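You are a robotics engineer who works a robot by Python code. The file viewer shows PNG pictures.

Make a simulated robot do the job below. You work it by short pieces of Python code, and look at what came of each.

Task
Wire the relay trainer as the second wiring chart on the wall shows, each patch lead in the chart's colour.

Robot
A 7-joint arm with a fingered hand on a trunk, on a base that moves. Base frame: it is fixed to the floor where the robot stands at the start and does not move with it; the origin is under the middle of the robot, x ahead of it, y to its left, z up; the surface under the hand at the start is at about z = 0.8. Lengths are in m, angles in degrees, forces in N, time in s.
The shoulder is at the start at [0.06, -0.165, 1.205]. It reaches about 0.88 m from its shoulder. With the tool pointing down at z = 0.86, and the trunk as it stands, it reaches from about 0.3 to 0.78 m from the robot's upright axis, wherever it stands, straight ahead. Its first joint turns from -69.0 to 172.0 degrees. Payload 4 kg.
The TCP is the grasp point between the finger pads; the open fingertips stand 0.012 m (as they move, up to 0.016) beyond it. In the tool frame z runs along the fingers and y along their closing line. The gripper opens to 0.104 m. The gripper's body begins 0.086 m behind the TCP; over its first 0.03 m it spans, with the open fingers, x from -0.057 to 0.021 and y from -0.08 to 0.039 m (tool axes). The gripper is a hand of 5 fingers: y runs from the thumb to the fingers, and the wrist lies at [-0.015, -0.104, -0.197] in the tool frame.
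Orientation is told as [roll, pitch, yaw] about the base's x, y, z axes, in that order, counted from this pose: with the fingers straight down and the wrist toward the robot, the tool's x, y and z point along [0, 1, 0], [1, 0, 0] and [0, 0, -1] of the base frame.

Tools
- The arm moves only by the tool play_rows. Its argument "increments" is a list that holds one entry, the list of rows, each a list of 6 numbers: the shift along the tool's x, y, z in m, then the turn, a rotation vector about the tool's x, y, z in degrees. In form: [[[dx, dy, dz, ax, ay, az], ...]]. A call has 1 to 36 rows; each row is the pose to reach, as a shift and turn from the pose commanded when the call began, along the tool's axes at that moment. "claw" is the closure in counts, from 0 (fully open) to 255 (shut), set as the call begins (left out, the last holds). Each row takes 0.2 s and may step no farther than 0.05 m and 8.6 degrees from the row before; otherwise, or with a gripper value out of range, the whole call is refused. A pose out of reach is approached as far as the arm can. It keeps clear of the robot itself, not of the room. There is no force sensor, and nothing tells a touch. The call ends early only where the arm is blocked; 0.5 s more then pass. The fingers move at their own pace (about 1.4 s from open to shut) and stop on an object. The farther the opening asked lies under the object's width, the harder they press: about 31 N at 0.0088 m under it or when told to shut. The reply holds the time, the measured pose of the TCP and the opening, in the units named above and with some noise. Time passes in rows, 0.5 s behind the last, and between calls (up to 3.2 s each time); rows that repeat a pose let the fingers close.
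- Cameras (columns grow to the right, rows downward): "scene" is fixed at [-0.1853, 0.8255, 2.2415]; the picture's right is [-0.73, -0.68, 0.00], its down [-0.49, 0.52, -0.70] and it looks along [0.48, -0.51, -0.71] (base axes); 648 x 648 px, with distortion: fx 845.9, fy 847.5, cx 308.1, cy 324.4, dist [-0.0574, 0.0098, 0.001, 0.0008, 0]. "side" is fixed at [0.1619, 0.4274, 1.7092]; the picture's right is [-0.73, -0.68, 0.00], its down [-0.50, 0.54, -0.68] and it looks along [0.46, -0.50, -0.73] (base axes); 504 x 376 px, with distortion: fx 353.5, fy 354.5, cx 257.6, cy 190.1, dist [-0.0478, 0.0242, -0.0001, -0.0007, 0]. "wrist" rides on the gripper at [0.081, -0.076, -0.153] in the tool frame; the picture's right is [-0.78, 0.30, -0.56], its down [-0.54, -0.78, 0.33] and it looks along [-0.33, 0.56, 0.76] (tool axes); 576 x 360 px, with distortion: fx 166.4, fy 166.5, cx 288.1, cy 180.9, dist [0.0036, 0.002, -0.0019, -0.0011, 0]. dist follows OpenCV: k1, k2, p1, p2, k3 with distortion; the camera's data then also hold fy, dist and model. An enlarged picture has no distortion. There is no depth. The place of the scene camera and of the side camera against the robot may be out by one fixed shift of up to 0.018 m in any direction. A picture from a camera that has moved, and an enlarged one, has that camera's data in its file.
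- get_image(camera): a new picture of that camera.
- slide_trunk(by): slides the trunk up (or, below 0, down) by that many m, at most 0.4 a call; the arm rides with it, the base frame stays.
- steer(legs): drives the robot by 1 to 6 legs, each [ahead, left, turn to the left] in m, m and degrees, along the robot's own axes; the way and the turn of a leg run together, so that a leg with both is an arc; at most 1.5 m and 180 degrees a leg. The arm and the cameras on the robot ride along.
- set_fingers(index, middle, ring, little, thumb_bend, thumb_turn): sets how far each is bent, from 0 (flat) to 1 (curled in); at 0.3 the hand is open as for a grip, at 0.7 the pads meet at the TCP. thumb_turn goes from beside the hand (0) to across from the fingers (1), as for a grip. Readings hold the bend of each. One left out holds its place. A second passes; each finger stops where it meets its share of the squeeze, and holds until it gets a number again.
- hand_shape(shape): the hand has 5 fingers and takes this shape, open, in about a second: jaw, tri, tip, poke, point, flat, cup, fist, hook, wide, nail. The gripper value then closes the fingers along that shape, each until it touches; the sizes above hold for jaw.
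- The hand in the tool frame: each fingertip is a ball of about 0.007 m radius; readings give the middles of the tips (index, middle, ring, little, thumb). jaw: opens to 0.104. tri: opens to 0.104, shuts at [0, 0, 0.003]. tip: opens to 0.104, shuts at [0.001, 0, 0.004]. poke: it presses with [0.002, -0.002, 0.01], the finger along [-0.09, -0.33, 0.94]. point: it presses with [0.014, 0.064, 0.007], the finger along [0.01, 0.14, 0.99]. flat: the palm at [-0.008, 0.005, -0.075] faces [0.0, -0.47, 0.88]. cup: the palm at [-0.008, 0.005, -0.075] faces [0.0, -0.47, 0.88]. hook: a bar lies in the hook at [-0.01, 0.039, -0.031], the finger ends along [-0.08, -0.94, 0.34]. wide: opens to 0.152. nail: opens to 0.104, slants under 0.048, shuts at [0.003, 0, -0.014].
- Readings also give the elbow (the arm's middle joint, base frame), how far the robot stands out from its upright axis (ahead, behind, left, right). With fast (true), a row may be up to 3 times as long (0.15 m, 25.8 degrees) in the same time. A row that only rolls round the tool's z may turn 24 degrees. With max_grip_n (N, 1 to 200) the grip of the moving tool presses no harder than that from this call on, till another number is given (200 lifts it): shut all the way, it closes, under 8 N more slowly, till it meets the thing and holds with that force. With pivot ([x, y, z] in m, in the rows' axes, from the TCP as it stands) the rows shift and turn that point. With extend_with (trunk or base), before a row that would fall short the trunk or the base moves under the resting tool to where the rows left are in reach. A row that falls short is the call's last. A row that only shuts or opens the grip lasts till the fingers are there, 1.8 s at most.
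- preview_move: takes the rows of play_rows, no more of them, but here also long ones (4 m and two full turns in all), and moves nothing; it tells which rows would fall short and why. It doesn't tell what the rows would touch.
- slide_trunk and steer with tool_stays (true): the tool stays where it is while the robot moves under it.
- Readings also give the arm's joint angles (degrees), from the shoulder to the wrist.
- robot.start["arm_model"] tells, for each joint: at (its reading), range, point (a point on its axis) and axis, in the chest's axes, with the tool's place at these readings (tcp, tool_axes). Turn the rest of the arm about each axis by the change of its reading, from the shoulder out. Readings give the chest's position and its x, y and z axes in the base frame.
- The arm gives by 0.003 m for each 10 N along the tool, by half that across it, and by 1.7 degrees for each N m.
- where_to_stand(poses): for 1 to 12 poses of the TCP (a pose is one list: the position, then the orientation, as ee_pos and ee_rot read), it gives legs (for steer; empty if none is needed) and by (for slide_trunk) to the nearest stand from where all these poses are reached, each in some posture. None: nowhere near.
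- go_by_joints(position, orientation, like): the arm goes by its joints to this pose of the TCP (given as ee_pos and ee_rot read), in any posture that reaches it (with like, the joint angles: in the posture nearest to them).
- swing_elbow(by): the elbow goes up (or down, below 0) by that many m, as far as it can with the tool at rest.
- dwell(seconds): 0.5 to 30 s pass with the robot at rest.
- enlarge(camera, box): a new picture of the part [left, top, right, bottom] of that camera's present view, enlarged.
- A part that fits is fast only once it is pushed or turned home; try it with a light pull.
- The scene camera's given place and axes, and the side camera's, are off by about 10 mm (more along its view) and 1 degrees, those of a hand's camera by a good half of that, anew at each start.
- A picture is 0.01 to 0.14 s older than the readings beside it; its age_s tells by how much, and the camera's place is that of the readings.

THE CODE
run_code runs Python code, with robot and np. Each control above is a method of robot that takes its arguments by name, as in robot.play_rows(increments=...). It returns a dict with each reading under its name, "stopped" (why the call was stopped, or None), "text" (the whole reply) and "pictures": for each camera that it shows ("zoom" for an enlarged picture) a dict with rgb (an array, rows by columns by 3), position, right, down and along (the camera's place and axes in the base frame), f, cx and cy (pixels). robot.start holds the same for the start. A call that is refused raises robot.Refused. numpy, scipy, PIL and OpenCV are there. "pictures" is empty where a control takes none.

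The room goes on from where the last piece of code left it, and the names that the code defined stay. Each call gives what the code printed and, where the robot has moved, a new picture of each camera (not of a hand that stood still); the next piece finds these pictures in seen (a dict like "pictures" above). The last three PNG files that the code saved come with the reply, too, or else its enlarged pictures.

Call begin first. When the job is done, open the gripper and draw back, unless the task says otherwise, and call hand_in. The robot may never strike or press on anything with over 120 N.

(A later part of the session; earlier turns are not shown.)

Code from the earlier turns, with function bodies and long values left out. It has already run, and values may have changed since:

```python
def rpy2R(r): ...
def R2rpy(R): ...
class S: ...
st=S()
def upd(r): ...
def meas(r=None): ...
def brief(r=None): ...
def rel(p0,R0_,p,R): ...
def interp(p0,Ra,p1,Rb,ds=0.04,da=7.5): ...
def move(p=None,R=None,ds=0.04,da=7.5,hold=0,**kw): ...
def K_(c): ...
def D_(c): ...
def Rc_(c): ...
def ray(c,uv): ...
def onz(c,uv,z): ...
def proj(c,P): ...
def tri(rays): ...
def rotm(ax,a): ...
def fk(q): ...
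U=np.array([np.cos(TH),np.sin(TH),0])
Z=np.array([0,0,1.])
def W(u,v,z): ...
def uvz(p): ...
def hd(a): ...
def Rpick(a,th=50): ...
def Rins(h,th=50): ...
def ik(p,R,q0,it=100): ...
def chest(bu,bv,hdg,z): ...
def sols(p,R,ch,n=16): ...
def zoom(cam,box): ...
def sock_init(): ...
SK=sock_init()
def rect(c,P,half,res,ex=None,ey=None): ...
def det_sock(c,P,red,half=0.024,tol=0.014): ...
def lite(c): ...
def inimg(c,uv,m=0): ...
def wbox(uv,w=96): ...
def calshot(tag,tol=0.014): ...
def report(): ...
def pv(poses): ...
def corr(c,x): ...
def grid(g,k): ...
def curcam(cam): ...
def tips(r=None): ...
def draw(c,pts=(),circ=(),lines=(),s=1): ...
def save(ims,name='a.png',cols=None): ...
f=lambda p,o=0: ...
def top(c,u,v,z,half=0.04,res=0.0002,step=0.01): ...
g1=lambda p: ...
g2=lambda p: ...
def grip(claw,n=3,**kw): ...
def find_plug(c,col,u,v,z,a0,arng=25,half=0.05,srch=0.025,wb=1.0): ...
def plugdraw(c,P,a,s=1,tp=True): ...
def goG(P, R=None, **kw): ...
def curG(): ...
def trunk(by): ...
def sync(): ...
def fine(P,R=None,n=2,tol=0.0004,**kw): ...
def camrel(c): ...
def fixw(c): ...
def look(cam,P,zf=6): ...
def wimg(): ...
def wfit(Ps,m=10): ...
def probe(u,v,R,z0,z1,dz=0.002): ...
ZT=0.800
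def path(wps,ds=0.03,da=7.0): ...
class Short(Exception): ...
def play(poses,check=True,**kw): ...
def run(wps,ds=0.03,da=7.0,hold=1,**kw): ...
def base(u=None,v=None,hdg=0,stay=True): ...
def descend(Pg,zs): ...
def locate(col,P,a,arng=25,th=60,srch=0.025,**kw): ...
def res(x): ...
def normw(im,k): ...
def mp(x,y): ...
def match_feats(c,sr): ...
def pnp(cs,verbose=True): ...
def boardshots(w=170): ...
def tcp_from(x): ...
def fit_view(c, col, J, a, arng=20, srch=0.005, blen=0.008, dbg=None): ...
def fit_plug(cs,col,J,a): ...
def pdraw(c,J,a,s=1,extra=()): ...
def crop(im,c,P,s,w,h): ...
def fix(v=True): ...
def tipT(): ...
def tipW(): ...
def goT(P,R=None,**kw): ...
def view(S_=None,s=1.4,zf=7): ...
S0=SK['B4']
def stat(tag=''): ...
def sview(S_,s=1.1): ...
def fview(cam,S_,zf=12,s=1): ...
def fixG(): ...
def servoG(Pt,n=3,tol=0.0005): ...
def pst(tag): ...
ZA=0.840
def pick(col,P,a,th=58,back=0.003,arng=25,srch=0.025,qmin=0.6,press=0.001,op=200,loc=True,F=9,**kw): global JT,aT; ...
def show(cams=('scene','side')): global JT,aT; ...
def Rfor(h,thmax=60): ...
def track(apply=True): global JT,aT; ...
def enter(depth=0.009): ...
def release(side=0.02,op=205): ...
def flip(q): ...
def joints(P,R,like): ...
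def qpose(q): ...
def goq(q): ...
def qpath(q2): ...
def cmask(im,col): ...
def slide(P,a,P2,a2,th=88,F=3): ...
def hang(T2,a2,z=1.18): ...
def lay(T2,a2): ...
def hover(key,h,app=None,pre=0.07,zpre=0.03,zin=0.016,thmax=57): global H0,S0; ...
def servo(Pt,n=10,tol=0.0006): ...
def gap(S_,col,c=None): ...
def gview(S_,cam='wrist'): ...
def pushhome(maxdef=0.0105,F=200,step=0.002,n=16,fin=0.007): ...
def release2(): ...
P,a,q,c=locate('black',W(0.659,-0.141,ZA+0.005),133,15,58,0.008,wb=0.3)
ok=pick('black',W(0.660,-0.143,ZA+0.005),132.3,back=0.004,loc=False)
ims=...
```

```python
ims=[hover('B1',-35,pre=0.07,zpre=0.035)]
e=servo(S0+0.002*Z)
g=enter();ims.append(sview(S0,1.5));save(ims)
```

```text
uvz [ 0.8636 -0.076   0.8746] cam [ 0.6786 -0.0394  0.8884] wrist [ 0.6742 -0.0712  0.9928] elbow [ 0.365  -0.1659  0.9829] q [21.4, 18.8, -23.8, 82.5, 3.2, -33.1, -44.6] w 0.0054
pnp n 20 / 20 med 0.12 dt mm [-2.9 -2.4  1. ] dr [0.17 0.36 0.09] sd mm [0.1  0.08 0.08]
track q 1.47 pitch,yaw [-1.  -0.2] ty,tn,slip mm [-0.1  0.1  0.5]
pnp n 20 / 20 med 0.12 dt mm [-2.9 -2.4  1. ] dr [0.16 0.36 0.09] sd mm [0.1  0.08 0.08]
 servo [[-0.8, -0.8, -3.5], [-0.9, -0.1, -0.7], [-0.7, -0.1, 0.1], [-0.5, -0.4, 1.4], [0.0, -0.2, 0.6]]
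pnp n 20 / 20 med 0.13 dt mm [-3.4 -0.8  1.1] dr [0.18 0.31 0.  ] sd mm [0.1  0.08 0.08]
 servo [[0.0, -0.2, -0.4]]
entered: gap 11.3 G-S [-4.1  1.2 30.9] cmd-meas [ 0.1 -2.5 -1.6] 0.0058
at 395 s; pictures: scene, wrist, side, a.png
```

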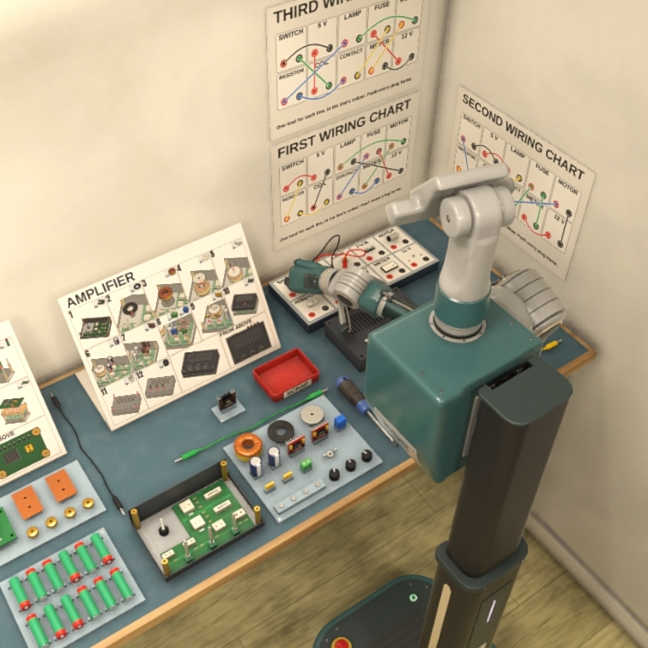

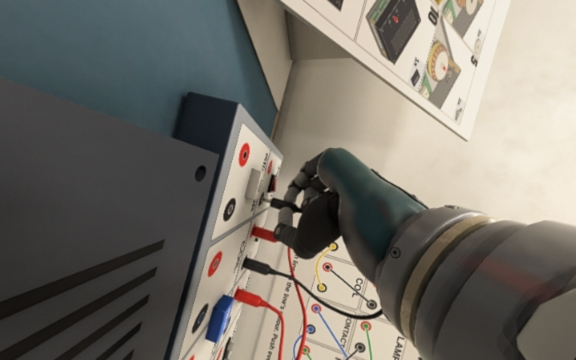

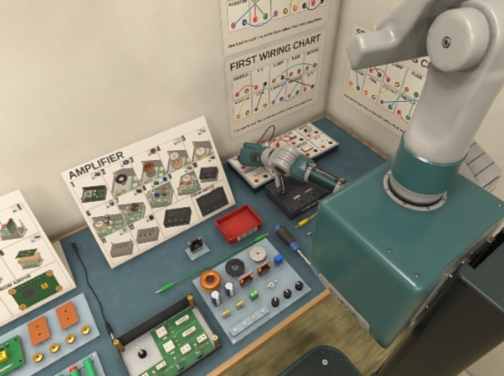

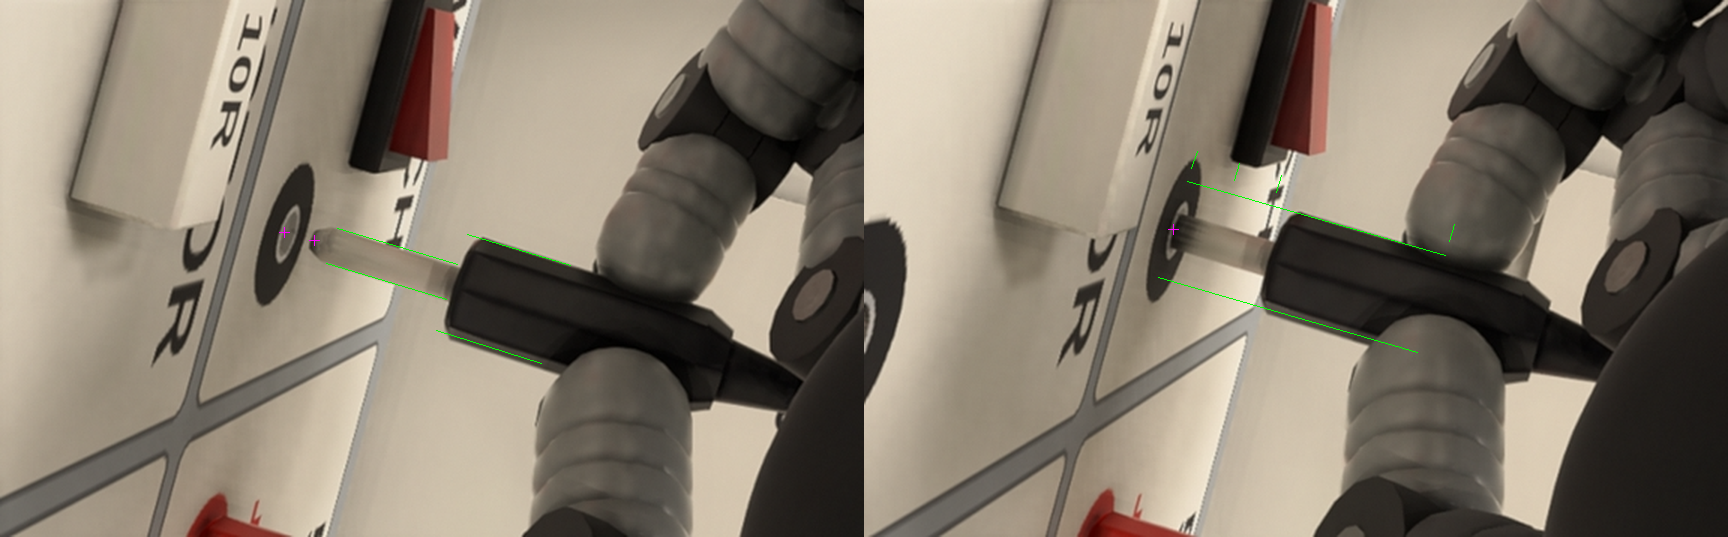

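```python
def finish(rel=None):
    home=pushhome();print('home',home);ims=[gview(S0)]
    if home:
        grip(205,4);fix(False);ims.append(gview(S0))
    return home,ims
home,ims=finish()
if home:
    g=curG();h=H0
    run([(g-0.005*hd(h)+0.008*Z,None),(g-0.022*hd(h)+0.016*Z,None),(g-0.06*hd(h)+0.03*Z,None),(g-0.10*hd(h)+0.06*Z,Rins(h,45))],ds=0.012)
    run([(W(0.62,-0.08,0.95),Rpick(90,70))]);report()
ims.append(draw(look('scene',W(0.83,-0.15,0.88),4.5)));save(ims)
```

```text
push gap/Gz/defl ['11.1/30.5/-3.0/L1.1', '9.2/28.2/-2.2/L1.5', '7.2/26.0/-2.3/L1.7', '6.5/25.2/-3.9/L2.3', '6.3/24.5/-6.3/L2.0', '5.6/23.4/-6.8/L2.1', '5.2/22.7/-9.1/L2.0', '5.0/22.2/-10.6/L2.2'] G-S [-2.8 -0.2 22.2] w 0.0038
home False
at 401 s; pictures: scene, wrist, side, a.png
```

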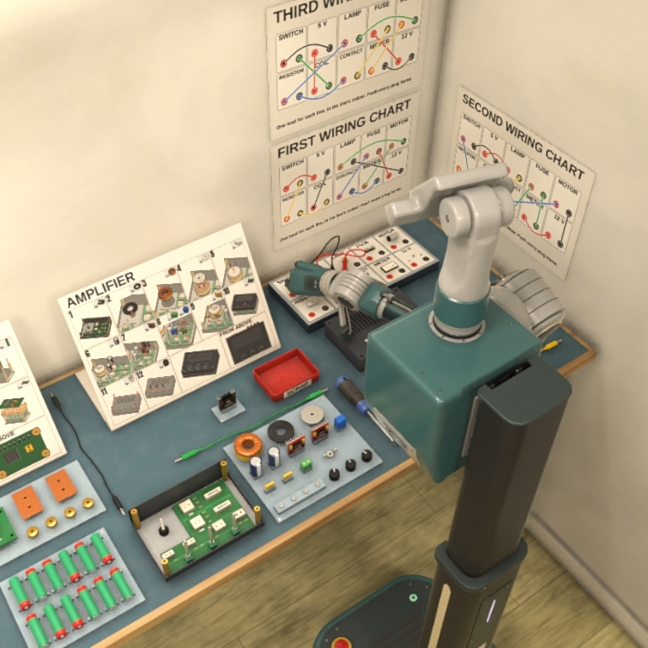

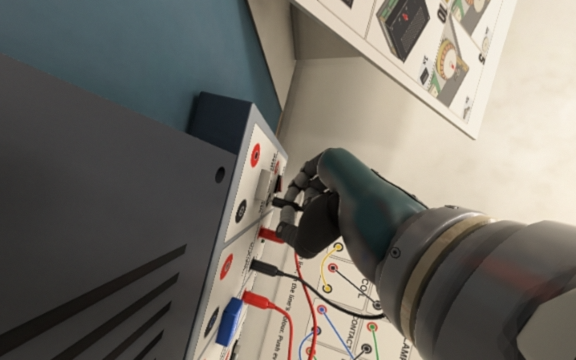

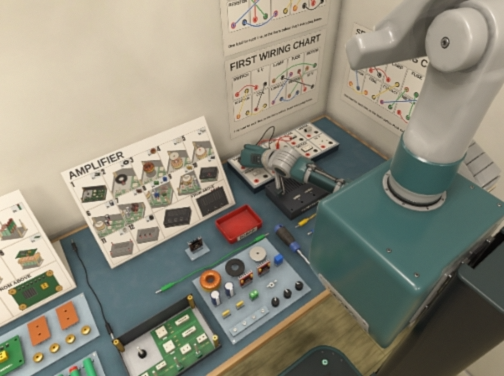

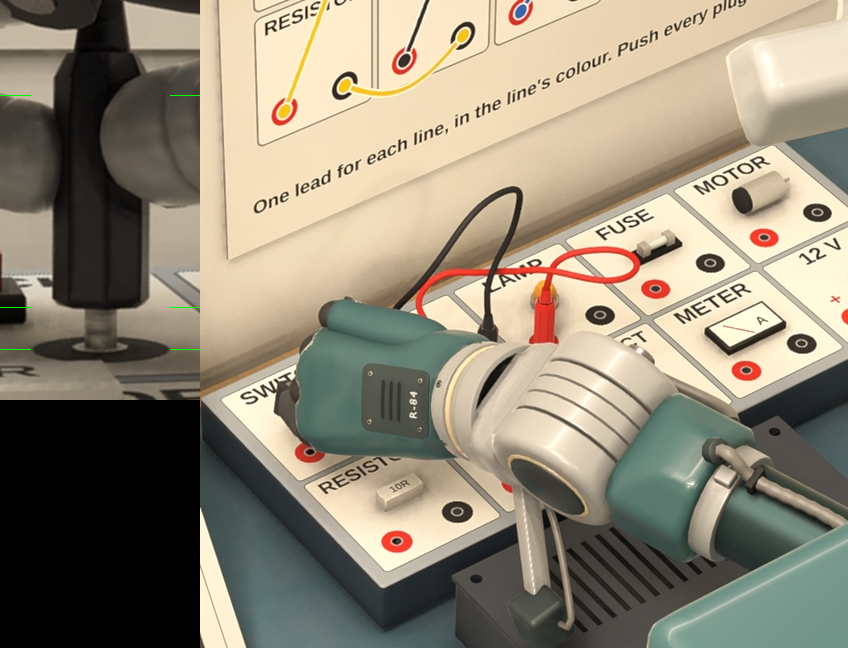

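```python
def regrasp(z=0.025,off=0.0015):
    grip(212,3);fix(False);Gt=S0+z*Z-off*hd(H0)+0.0007*hd(H0+90)
    es=[]
    for i in range(6):
        e=Gt-fixG();es.append((uvz(e)*1000).round(1).tolist())
        if np.linalg.norm(e[:2])<0.0006 and abs(e[2])<0.0012: break
        move(st.p+e*(0.9 if np.linalg.norm(e)>0.002 else 0.6),hold=1);fix(False)
    print(' regrasp',es);im=gview(S0);grip(255,4,max_grip_n=200);return im
im=regrasp();home,ims=finish();ims=[im]+ims
def release(side=0.0):
    g=curG();h=H0;y=hd(h+90)*side
    run([(g-0.005*hd(h)+0.008*Z,None),(g-0.022*hd(h)+0.016*Z,None),(g-0.05*hd(h)+0.03*Z+y,None),(g-0.09*hd(h)+0.06*Z+y,Rins(h,45))],ds=0.012)
if home:
    release();run([(W(0.62,-0.08,0.95),Rpick(90,70))]);report()
ims.append(draw(look('scene',W(0.83,-0.15,0.88),4.5)));save(ims)
```

```text
regrasp [[3.0, 3.7, 1.9], [0.5, 0.8, 0.5], [-0.3, 0.4, 0.2]]
 push gap/Gz/defl ['4.9/24.4/-0.0', '4.9/24.3/-1.9', '4.9/24.2/-5.2', '4.9/23.9/-7.0', '4.9/23.6/-8.7', '4.9/23.2/-9.0', '4.8/22.8/-10.5'] G-S [-0.5  1.4 22.8] w 0.0034
home False
at 410 s; pictures: scene, wrist, side, a.png
```

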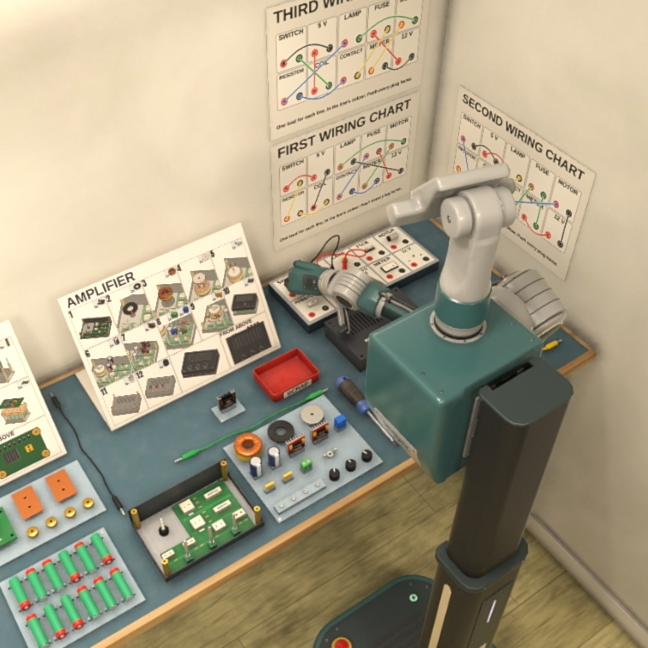

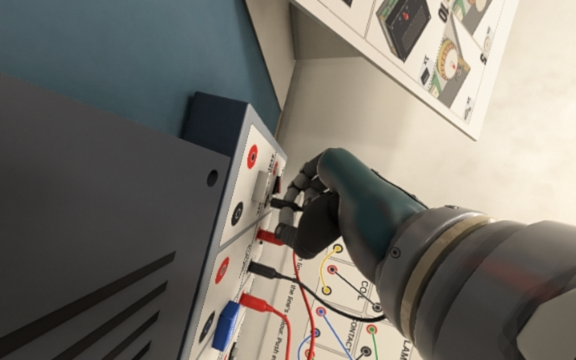

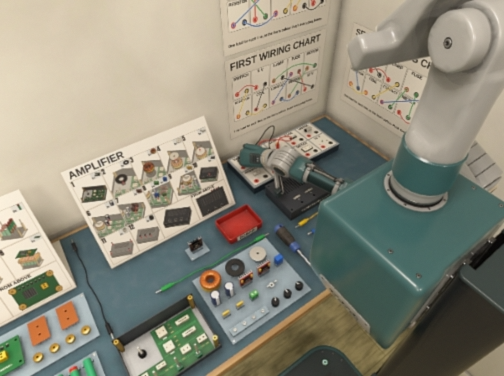

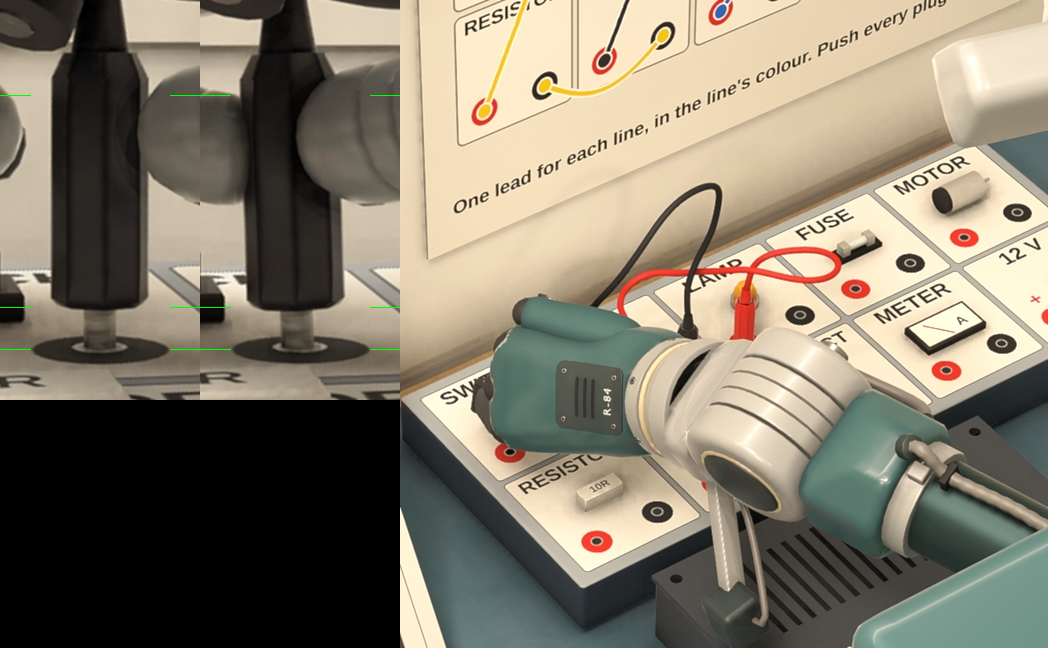

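```python
def wiggle(r=0.0018,n=8):
    p0=st.p.copy();pp=[(p0+r*hd(H0+90*0-90+360*i/n),st.R) for i in range(n+1)]+[(p0,st.R)]*2
    return play(pp,check=False)
def pline(tag):
    fix(False);g,im=gap(S0,st.col);d=uvz(st.p-meas()[0]);print(tag,'gap',round(g*1000,1),st.gapok,'G-S',(uvz(fixG()-S0)*1000).round(1),'defl',(d*1000).round(1),st.last['grip_width']);return g,d
ims=[]
move(st.p-0.008*Z,hold=1);pline('load');ims.append(gview(S0))
wiggle();g,d=pline('wig');ims.append(gview(S0))
save(ims)
```

```text
load gap 4.7 True G-S [-0.5  1.2 23.3] defl [-1.2 -0.5 -9.4] 0.0035
wig gap 4.2 True G-S [-0.4  1.4 22.2] defl [-1.8 -1.2 -8.4] 0.0037
at 413 s; pictures: scene, wrist, side, a.png
```

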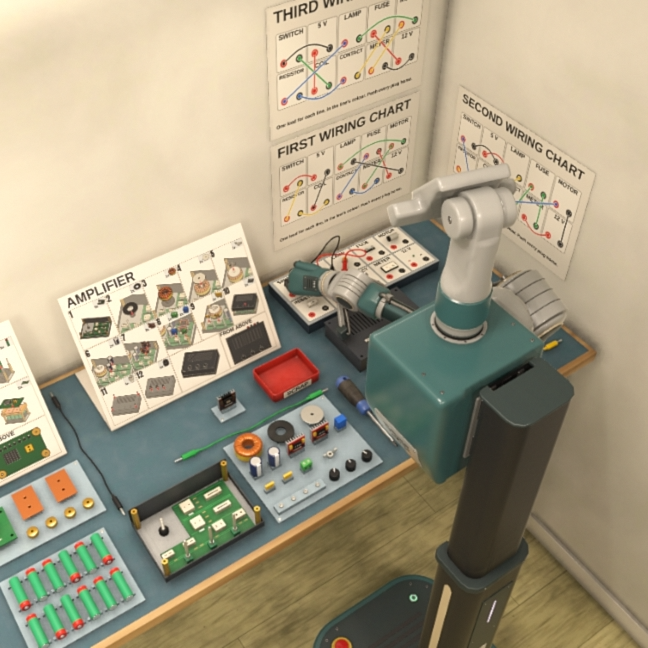

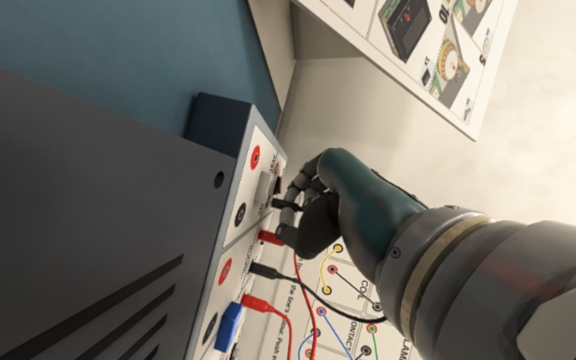

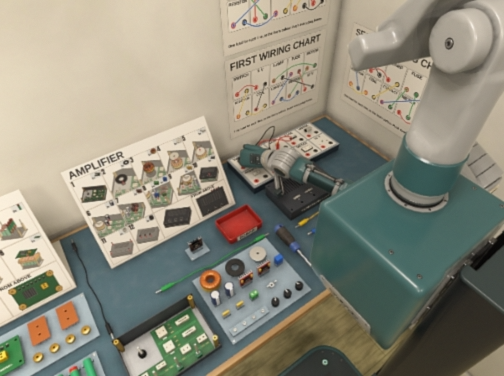

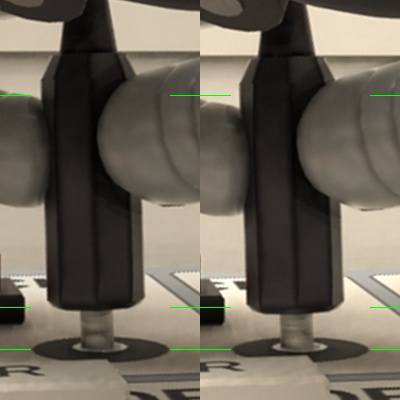

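```python
def nright(): c=curcam('wrist');n=np.cross(Z,S0-c['position']);return -n/np.linalg.norm(n)
print(uvz(nright()));ims=[]
move(st.p+0.0015*nright(),hold=1);g,d=pline('shift');ims.append(gview(S0))
for i in range(3):
    if g<0.0015:break
    if d[2]>-0.012: move(st.p-0.002*Z,hold=1,check=False);g,d=pline('push');ims.append(gview(S0))
    if g<0.0015:break
    wiggle(0.0015);g,d=pline('wig');ims.append(gview(S0))
save(ims)
```

```text
[-0.1591 -0.9873  0.    ]
shift gap 4.2 True G-S [-0.4  1.4 22.1] defl [-2.1 -2.7 -8.4] 0.0037
push gap 4.1 True G-S [-0.4  1.3 21.9] defl [ -2.2  -2.7 -10.2] 0.0037
wig gap 3.7 True G-S [-0.5  1.2 21.2] defl [ 0.  -3.3 -9.3] 0.0034
push gap 3.7 True G-S [-0.4  1.2 21.1] defl [ -0.1  -3.4 -11.1] 0.0034
wig gap -1.4 True G-S [-0.7  0.8 17.4] defl [-1.  -2.4 -7.1] 0.0036
at 419 s; pictures: scene, wrist, side, a.png
```

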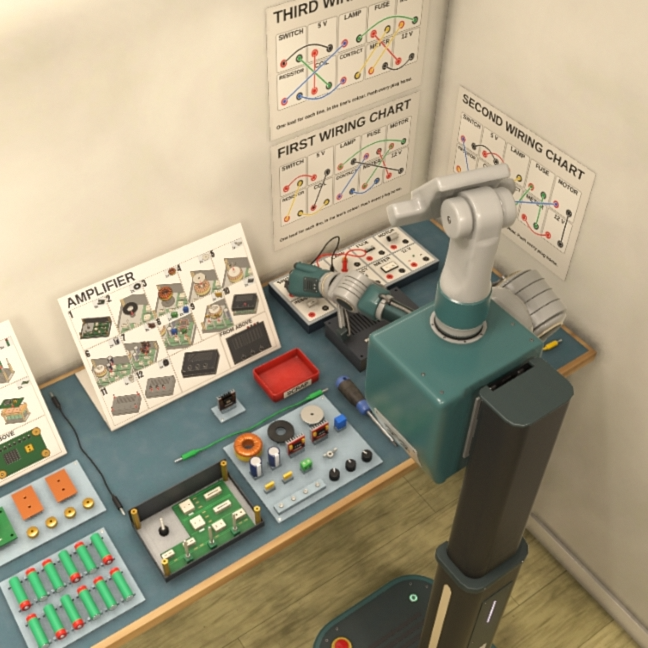

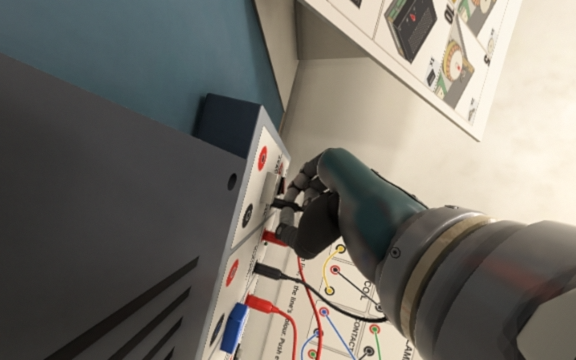

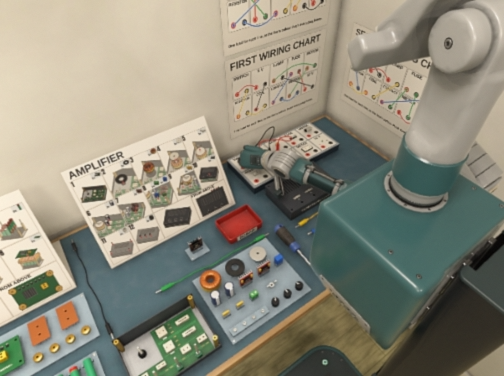

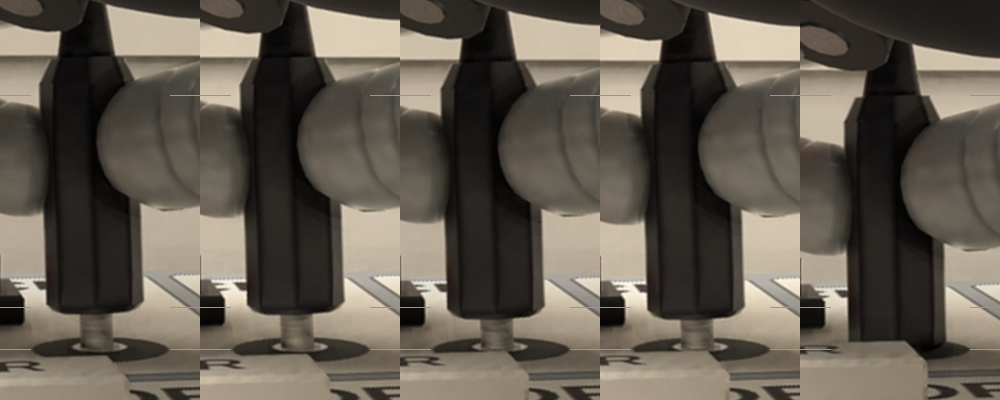

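```python
def unload(home=True,fin=0.007):
    d=uvz(st.p-meas()[0])
    if home and d[2]>-fin: move(st.p-(fin+d[2])*Z,hold=1,check=False)
    e=st.p-meas()[0];e[2]+=0.001;e[:2]*=0.6
    move(st.p-e,hold=1,check=False);fix(False)
def pushhome(maxdef=0.0135,F=200,n=24):
    grip(255,2,max_grip_n=F);fix(False);home=False;log=[];wig=True
    for i in range(n):
        g,im=gap(S0,st.col);d=uvz(st.p-meas()[0]);gs=uvz(fixG()-S0)
        log.append('%.1f/%.1f/%.1f%s'%(g*1000,gs[2]*1000,d[2]*1000,'' if st.gapok else '?'))
        if g<0.0015 and st.gapok: home=True;break
        if gs[2]<0.013 or st.last['grip_width']<0.0003: break
        if d[2]<-0.0078 and not wig: wiggle(0.002);wig=True;log.append('w')
        elif d[2]<-maxdef:
            if log.count('w')>5: break
            wiggle(0.003);log.append('w')
        else: move(st.p-(0.003 if g>0.008 or d[2]>-0.004 else 0.002)*Z,hold=1,check=False);wig=False
        fix(False)
    print(' push gap/Gz/defl',' '.join(log),'G-S',(gs*1000).round(1),'w',st.last['grip_width'])
    unload(home);return home
unload();ims=[gview(S0)];grip(205,4);fix(False);ims.append(gview(S0))
release();run([(W(0.62,-0.08,0.95),Rpick(90,70))]);report()
ims.append(draw(look('scene',W(0.83,-0.15,0.88),4.5)));save(ims)
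```

```text
uvz [ 0.621  -0.0774  0.9343] cam [ 0.545  -0.053   1.1057] wrist [ 0.5167 -0.1582  1.1144] elbow [ 0.2412 -0.1513  0.9453] q [-1.8, 14.0, 10.0, 125.9, 32.6, -86.4, 11.7] w 0.0204
at 427 s; pictures: scene, wrist, side, a.png
```

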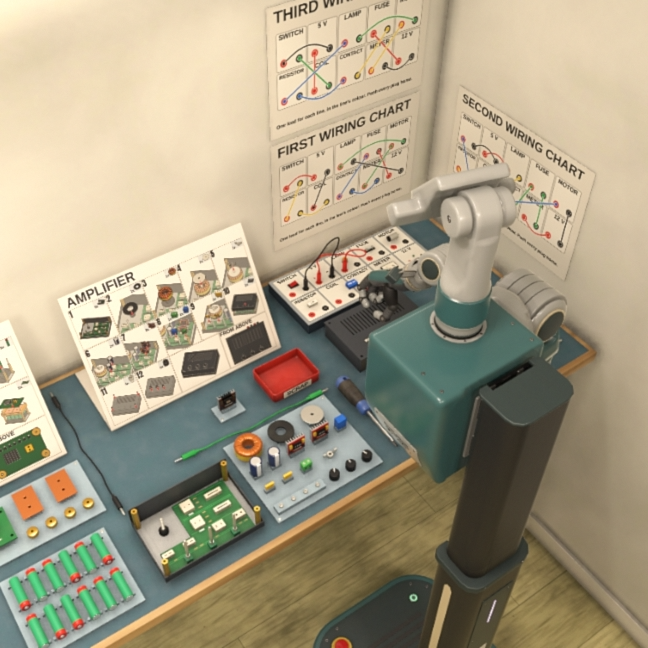

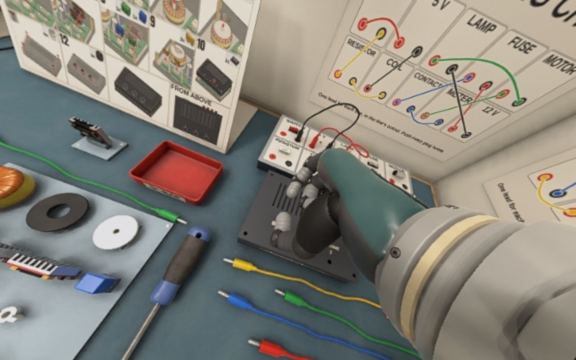

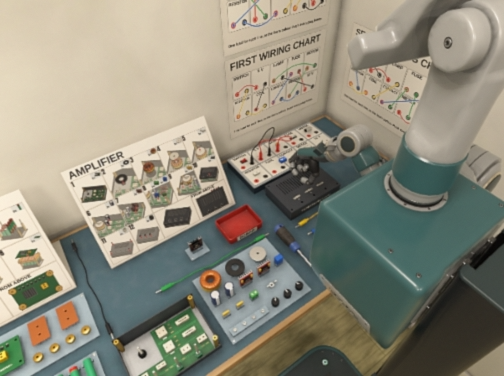

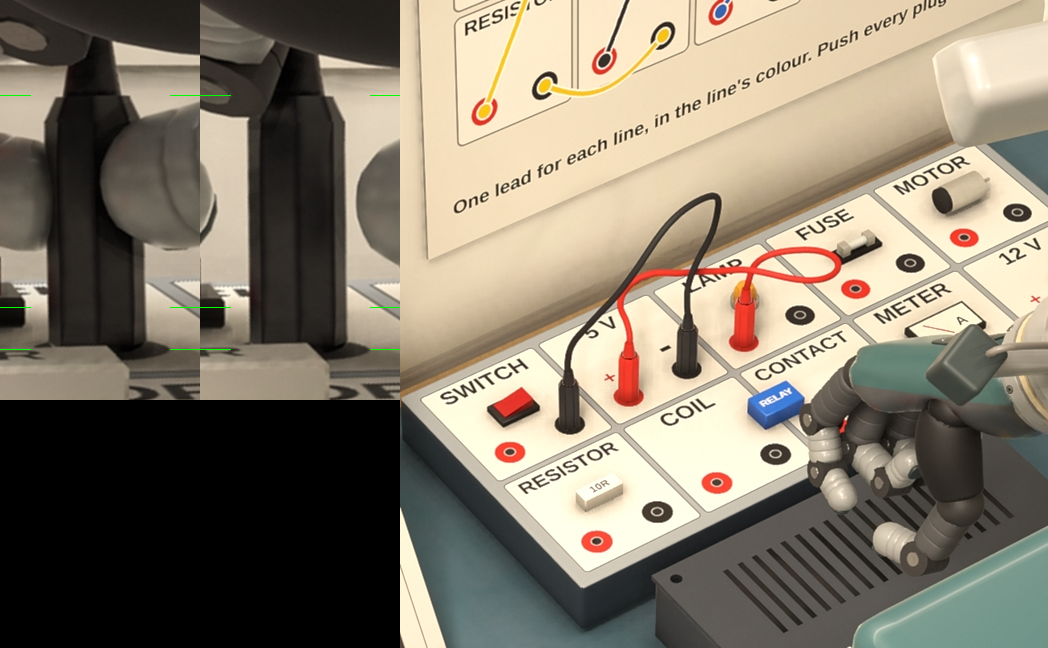

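```python
def elbow(z=1.17):
    dz=z-st.last['elbow'][2]
    if abs(dz)>0.03:
        p,R=st.p,st.R;r=upd(robot.swing_elbow(by=float(dz)))
        if r['stopped']:print(r['stopped'])
        sync()
elbow();report()
base(0.0,0.10,stay=False)
run([(W(0.48,-0.2,0.97),Rpick(90,65))]);report()
c=wimg();s=look('side',W(0.48,-0.2,0.8),2.5)
save([top(c,0.47,-0.14,0.805,(0.18,0.15),0.0005,0.02)])
```

```text
uvz [ 0.6206 -0.077   0.9345] cam [ 0.5443 -0.0527  1.1058] wrist [ 0.5161 -0.1579  1.1144] elbow [ 0.2936 -0.3836  1.1683] q [23.7, 71.0, -48.6, 126.0, 38.4, -46.2, 67.2] w 0.0204
base [-0.0043  0.0994] -0.2 None chest z 1.2781
uvz [ 0.4814 -0.1966  0.9515] cam [ 0.4048 -0.1876  1.1241] wrist [ 0.3768 -0.2932  1.1235] elbow [ 0.0916 -0.4055  1.2327] q [26.7, 82.4, -48.8, 108.9, 80.2, -28.3, 31.2] w 0.0204
at 432 s; pictures: scene, wrist, side, a.png
```

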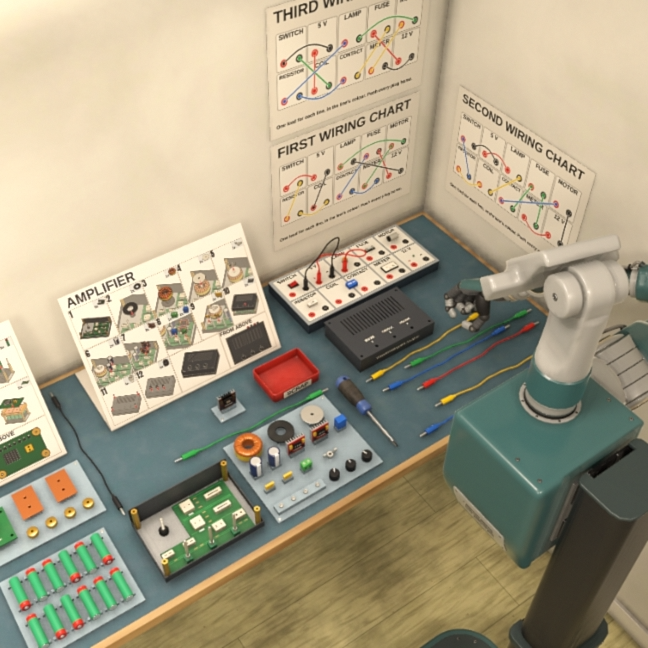

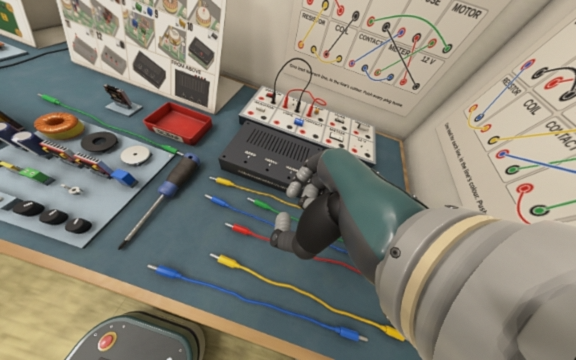

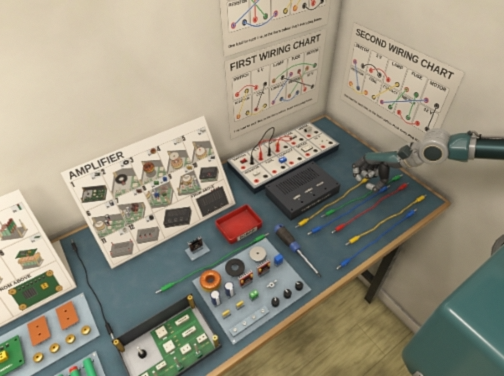

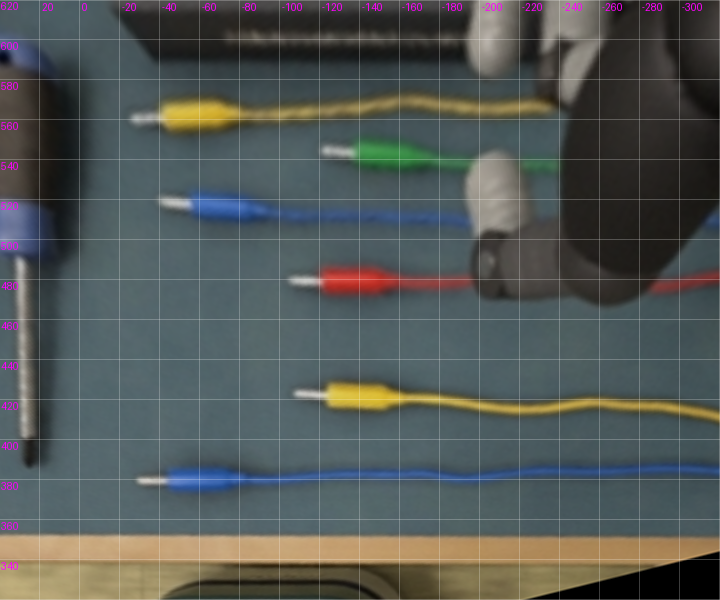

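```python
def lift_right(a2):
    g=uvz(curG());u1=max(g[0]+0.06,0.5)
    run([(W(g[0]+0.005,g[1]-0.02,0.87),None),(W((g[0]+u1)/2,-0.16,1.0),None),(W(u1,-0.2,1.13),Rpick(110,58)),(W(u1+0.02,-0.15,1.21),Rpick(a2,58))],ds=0.02,hold=3)
def showpose(u=0.765,v=-0.08,z=0.915,th=15):
    run([(W(u-0.03,v-0.03,z+0.045),Rpick(160,75)),(W(u,v,z),Rins(0,th))],da=6,hold=2);report()
ok=pick('blue',W(0.380,-0.059,ZT+0.005),90,back=0.004);ims=st.ims
if ok:
    lift_right(135);report();base(0.18,0.10,stay=False);elbow(1.2)
    im=hang((0.635,-0.085),135);lay((0.635,-0.085),135);showpose();ims+=show()
save(ims,cols=3)
```

```text
plug [ 0.3829 -0.0619  0.805 ] 90.5 0.95
relook [-0.0006  0.0001  0.    ] 92.0 0.96
down: tips over axis [4.1834 4.1393]
widths 0.0052 0.005 0.0047
uvz [ 0.5193 -0.1456  1.1964] cam [ 0.4748 -0.2073  1.3695] wrist [ 0.529  -0.3012  1.3563] elbow [ 0.246  -0.3443  1.2079] q [64.5, 55.3, -34.9, 81.2, 110.5, -95.0, -7.5] w 0.0044
base [0.1797 0.0974] 0.2 None chest z 1.2799
uvz [ 0.7703 -0.0802  0.9005] cam [ 0.6526 -0.156   1.0276] wrist [ 0.734  -0.1836  1.095 ] elbow [ 0.43   -0.2867  1.1008] q [42.8, 42.0, -44.4, 78.6, 86.9, -66.8, -79.0] w 0.0039
pnp n 17 / 17 med 0.12 dt mm [-1.7  1.1  1. ] dr [0.19 0.37 0.11] sd mm [0.47 0.38 0.24]
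fit q [1.61, 1.35, 1.39] res mm [0.03 0.14 0.13] ang res [ 0.  -0.3  0.3]
JT [ 0.0186 -0.0005 -0.0052] theta 75.6 yaw 1.8 lever 17.4 off [-1.2 -0.5  4.7] w 0.0039
at 463 s; pictures: scene, wrist, side, a.png
```

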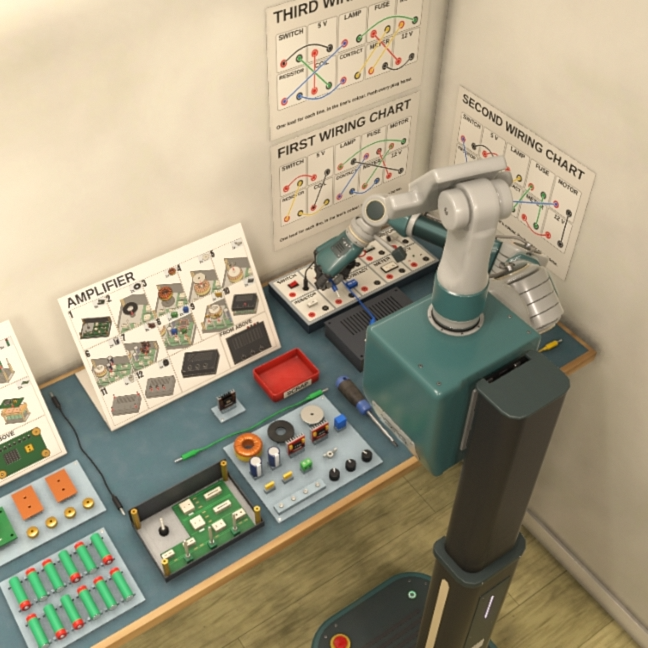

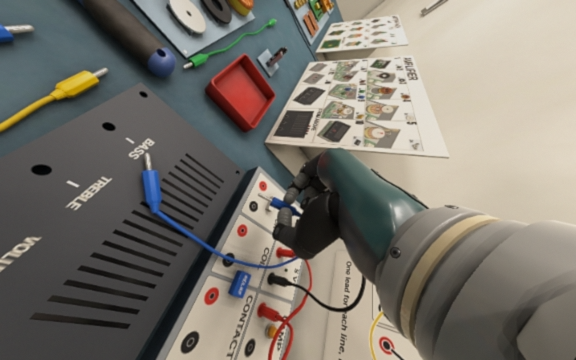

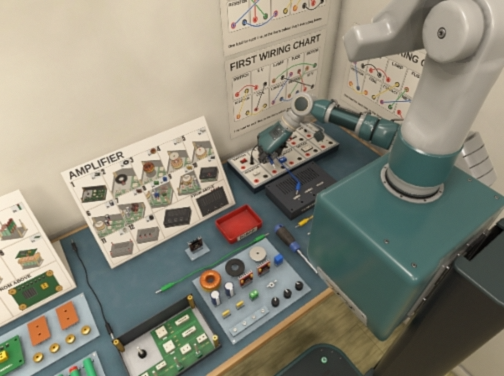

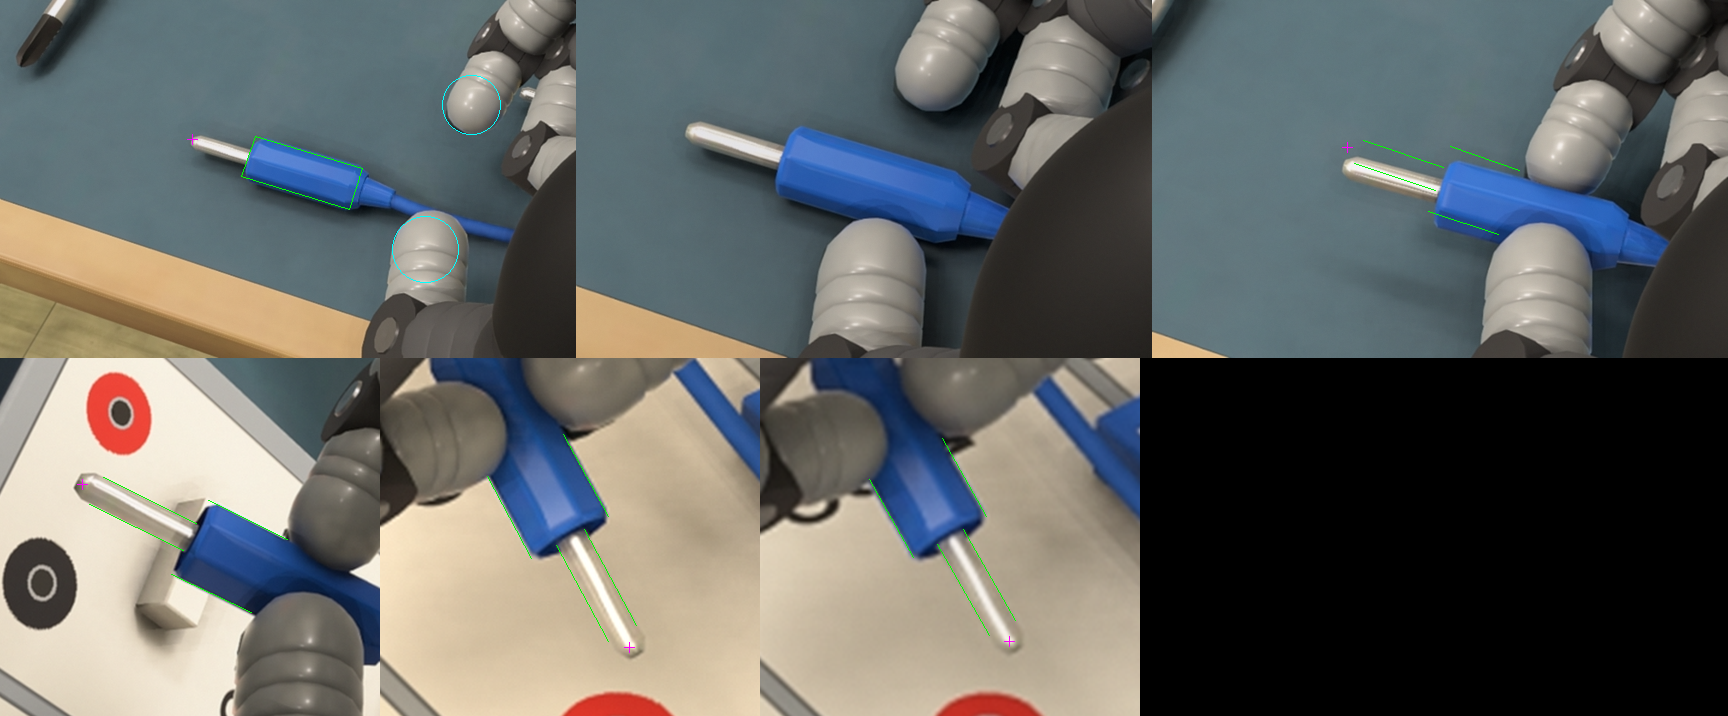

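```python
def approach(key,h,**kw):
    im=hover(key,h,**kw);servo(S0+0.002*Z);g=enter();return g,[im,sview(S0,1.5)]
def hover(key,h,app=None,pre=0.07,zpre=0.035,zin=0.016,thmax=57):
    global S0,H0
    S0=SK[key];H0=h;Ri=Rfor(h,thmax);d=U if app is None else hd(app)
    goT(S0+zpre*Z-pre*d,Ri,da=6)
    if st.last['elbow'][2]<1.08: elbow(1.15);goT(S0+zpre*Z-pre*d,Ri)
    goT(S0+zin*Z-0.7*pre*d,ds=0.01);goT(S0+zin*Z,ds=0.008);goT(S0+0.008*Z,ds=0.006);report()
    fix();track();servo(S0+0.003*Z,n=2)
    return view(S0,1.5)
g,ims=approach('B0',-35,thmax=60);save(ims)
```

```text
uvz [ 0.8678 -0.0401  0.873 ] cam [ 0.6826 -0.0033  0.882 ] wrist [ 0.6768 -0.0289  0.9881] elbow [ 0.4962 -0.244   1.14  ] q [62.1, 34.6, -99.4, 82.1, -13.1, -44.2, 31.8] w 0.0039
pnp n 14 / 14 med 0.11 dt mm [-2.6 -1.6  1. ] dr [0.14 0.28 0.12] sd mm [0.11 0.1  0.09]
track q 1.54 pitch,yaw [0.1 0. ] ty,tn,slip mm [ 0. -0.  0.]
pnp n 14 / 14 med 0.11 dt mm [-2.6 -1.6  1. ] dr [0.14 0.28 0.12] sd mm [0.11 0.1  0.09]
 servo [[1.1, -0.4, -4.4], [-0.1, 0.2, 0.4]]
pnp n 14 / 14 med 0.11 dt mm [-2.6 -2.   1.7] dr [0.09 0.3  0.16] sd mm [0.11 0.09 0.1 ]
 servo [[-0.1, 0.2, -0.6]]
entered: gap 11.6 G-S [-2.8  3.3 27.9] cmd-meas [ 1.   0.5 -3.4] 0.0033
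at 475 s; pictures: scene, wrist, side, a.png
```

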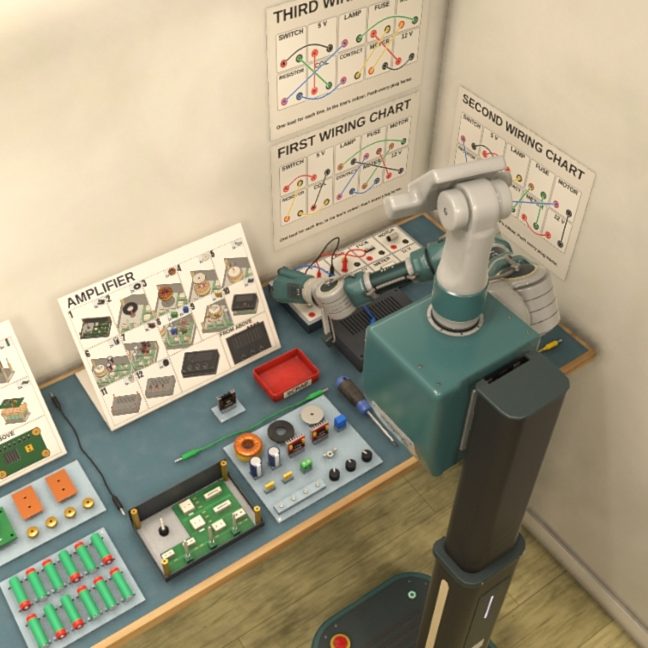

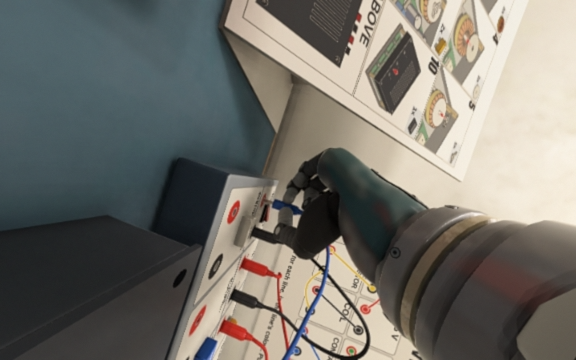

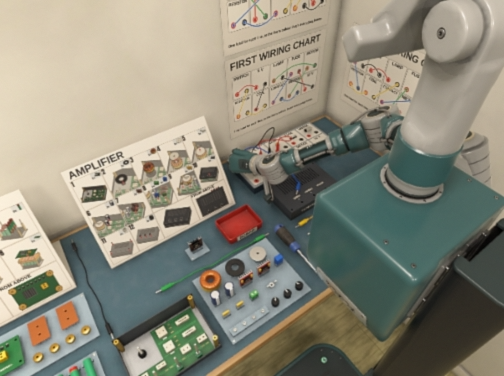

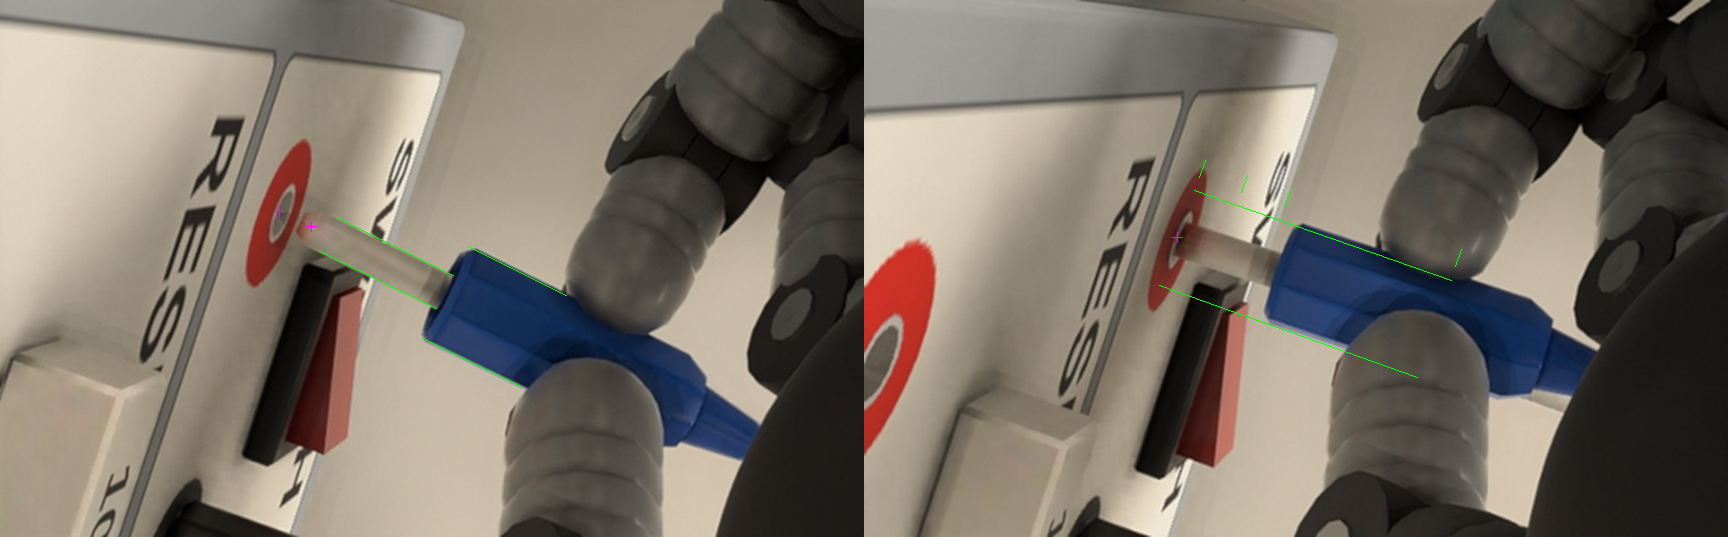

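```python
def finish(force=False):
    ims=[];grip(255,2,max_grip_n=16);fix(False)
    for i in range(5):
        g,im=gap(S0,st.col);d=uvz(st.p-meas()[0]);gz=(fixG()-S0)[2]
        if g<0.0068 or d[2]<-0.006 or gz<0.019:break
        move(st.p-min(0.003,g-0.005)*Z,hold=1);fix(False)
    print(' at detent: gap',round(g*1000,1),st.gapok,'lever',round((gz-g)*1000,1),'defl',round(d[2]*1000,1))
    if g>0.010 or not st.gapok: return False,[sview(S0,1.2)]
    if gz-g<0.0175 or force:
        unload(False);ims.append(regrasp(z=g+0.0205))
    home=pushhome();print('home',home);ims.append(gview(S0))
    if home:
        grip(205,4);fix(False);ims.append(gview(S0))
    return home,ims
home,ims=finish()
if home:
    release(0.02);run([(W(0.70,-0.09,0.94),Rpick(130,70))],da=7);report()
    ims.append(top(wimg(),0.68,-0.12,0.845,(0.12,0.08),0.0004,0.02))
save(ims)
```

```text
at detent: gap 6.8 True lever 15.8 defl -4.3
 regrasp [[2.1, -0.9, 4.3], [0.9, 0.3, 0.2], [0.3, -0.1, 0.3]]
 push gap/Gz/defl 6.9/27.5/-1.2 6.8/26.4/-3.4 6.9/26.3/-6.3 6.8/25.5/-6.5 6.8/25.1/-8.1 w 6.5/24.1/-8.5 6.3/24.0/-10.3 w 6.1/23.4/-9.8 6.1/23.1/-11.7 w 5.8/22.0/-10.1 5.7/21.4/-11.7 w 5.3/21.1/-11.5 5.3/20.9/-13.4 w 5.0/20.1/-12.8 5.0/19.7/-14.3 w 4.7/19.2/-13.1 4.7/19.2/-15.1 w 4.2/18.2/-15.3 G-S [-1.5  1.7 18.2] w 0.0059
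home False
at 506 s; pictures: scene, wrist, side, a.png
```

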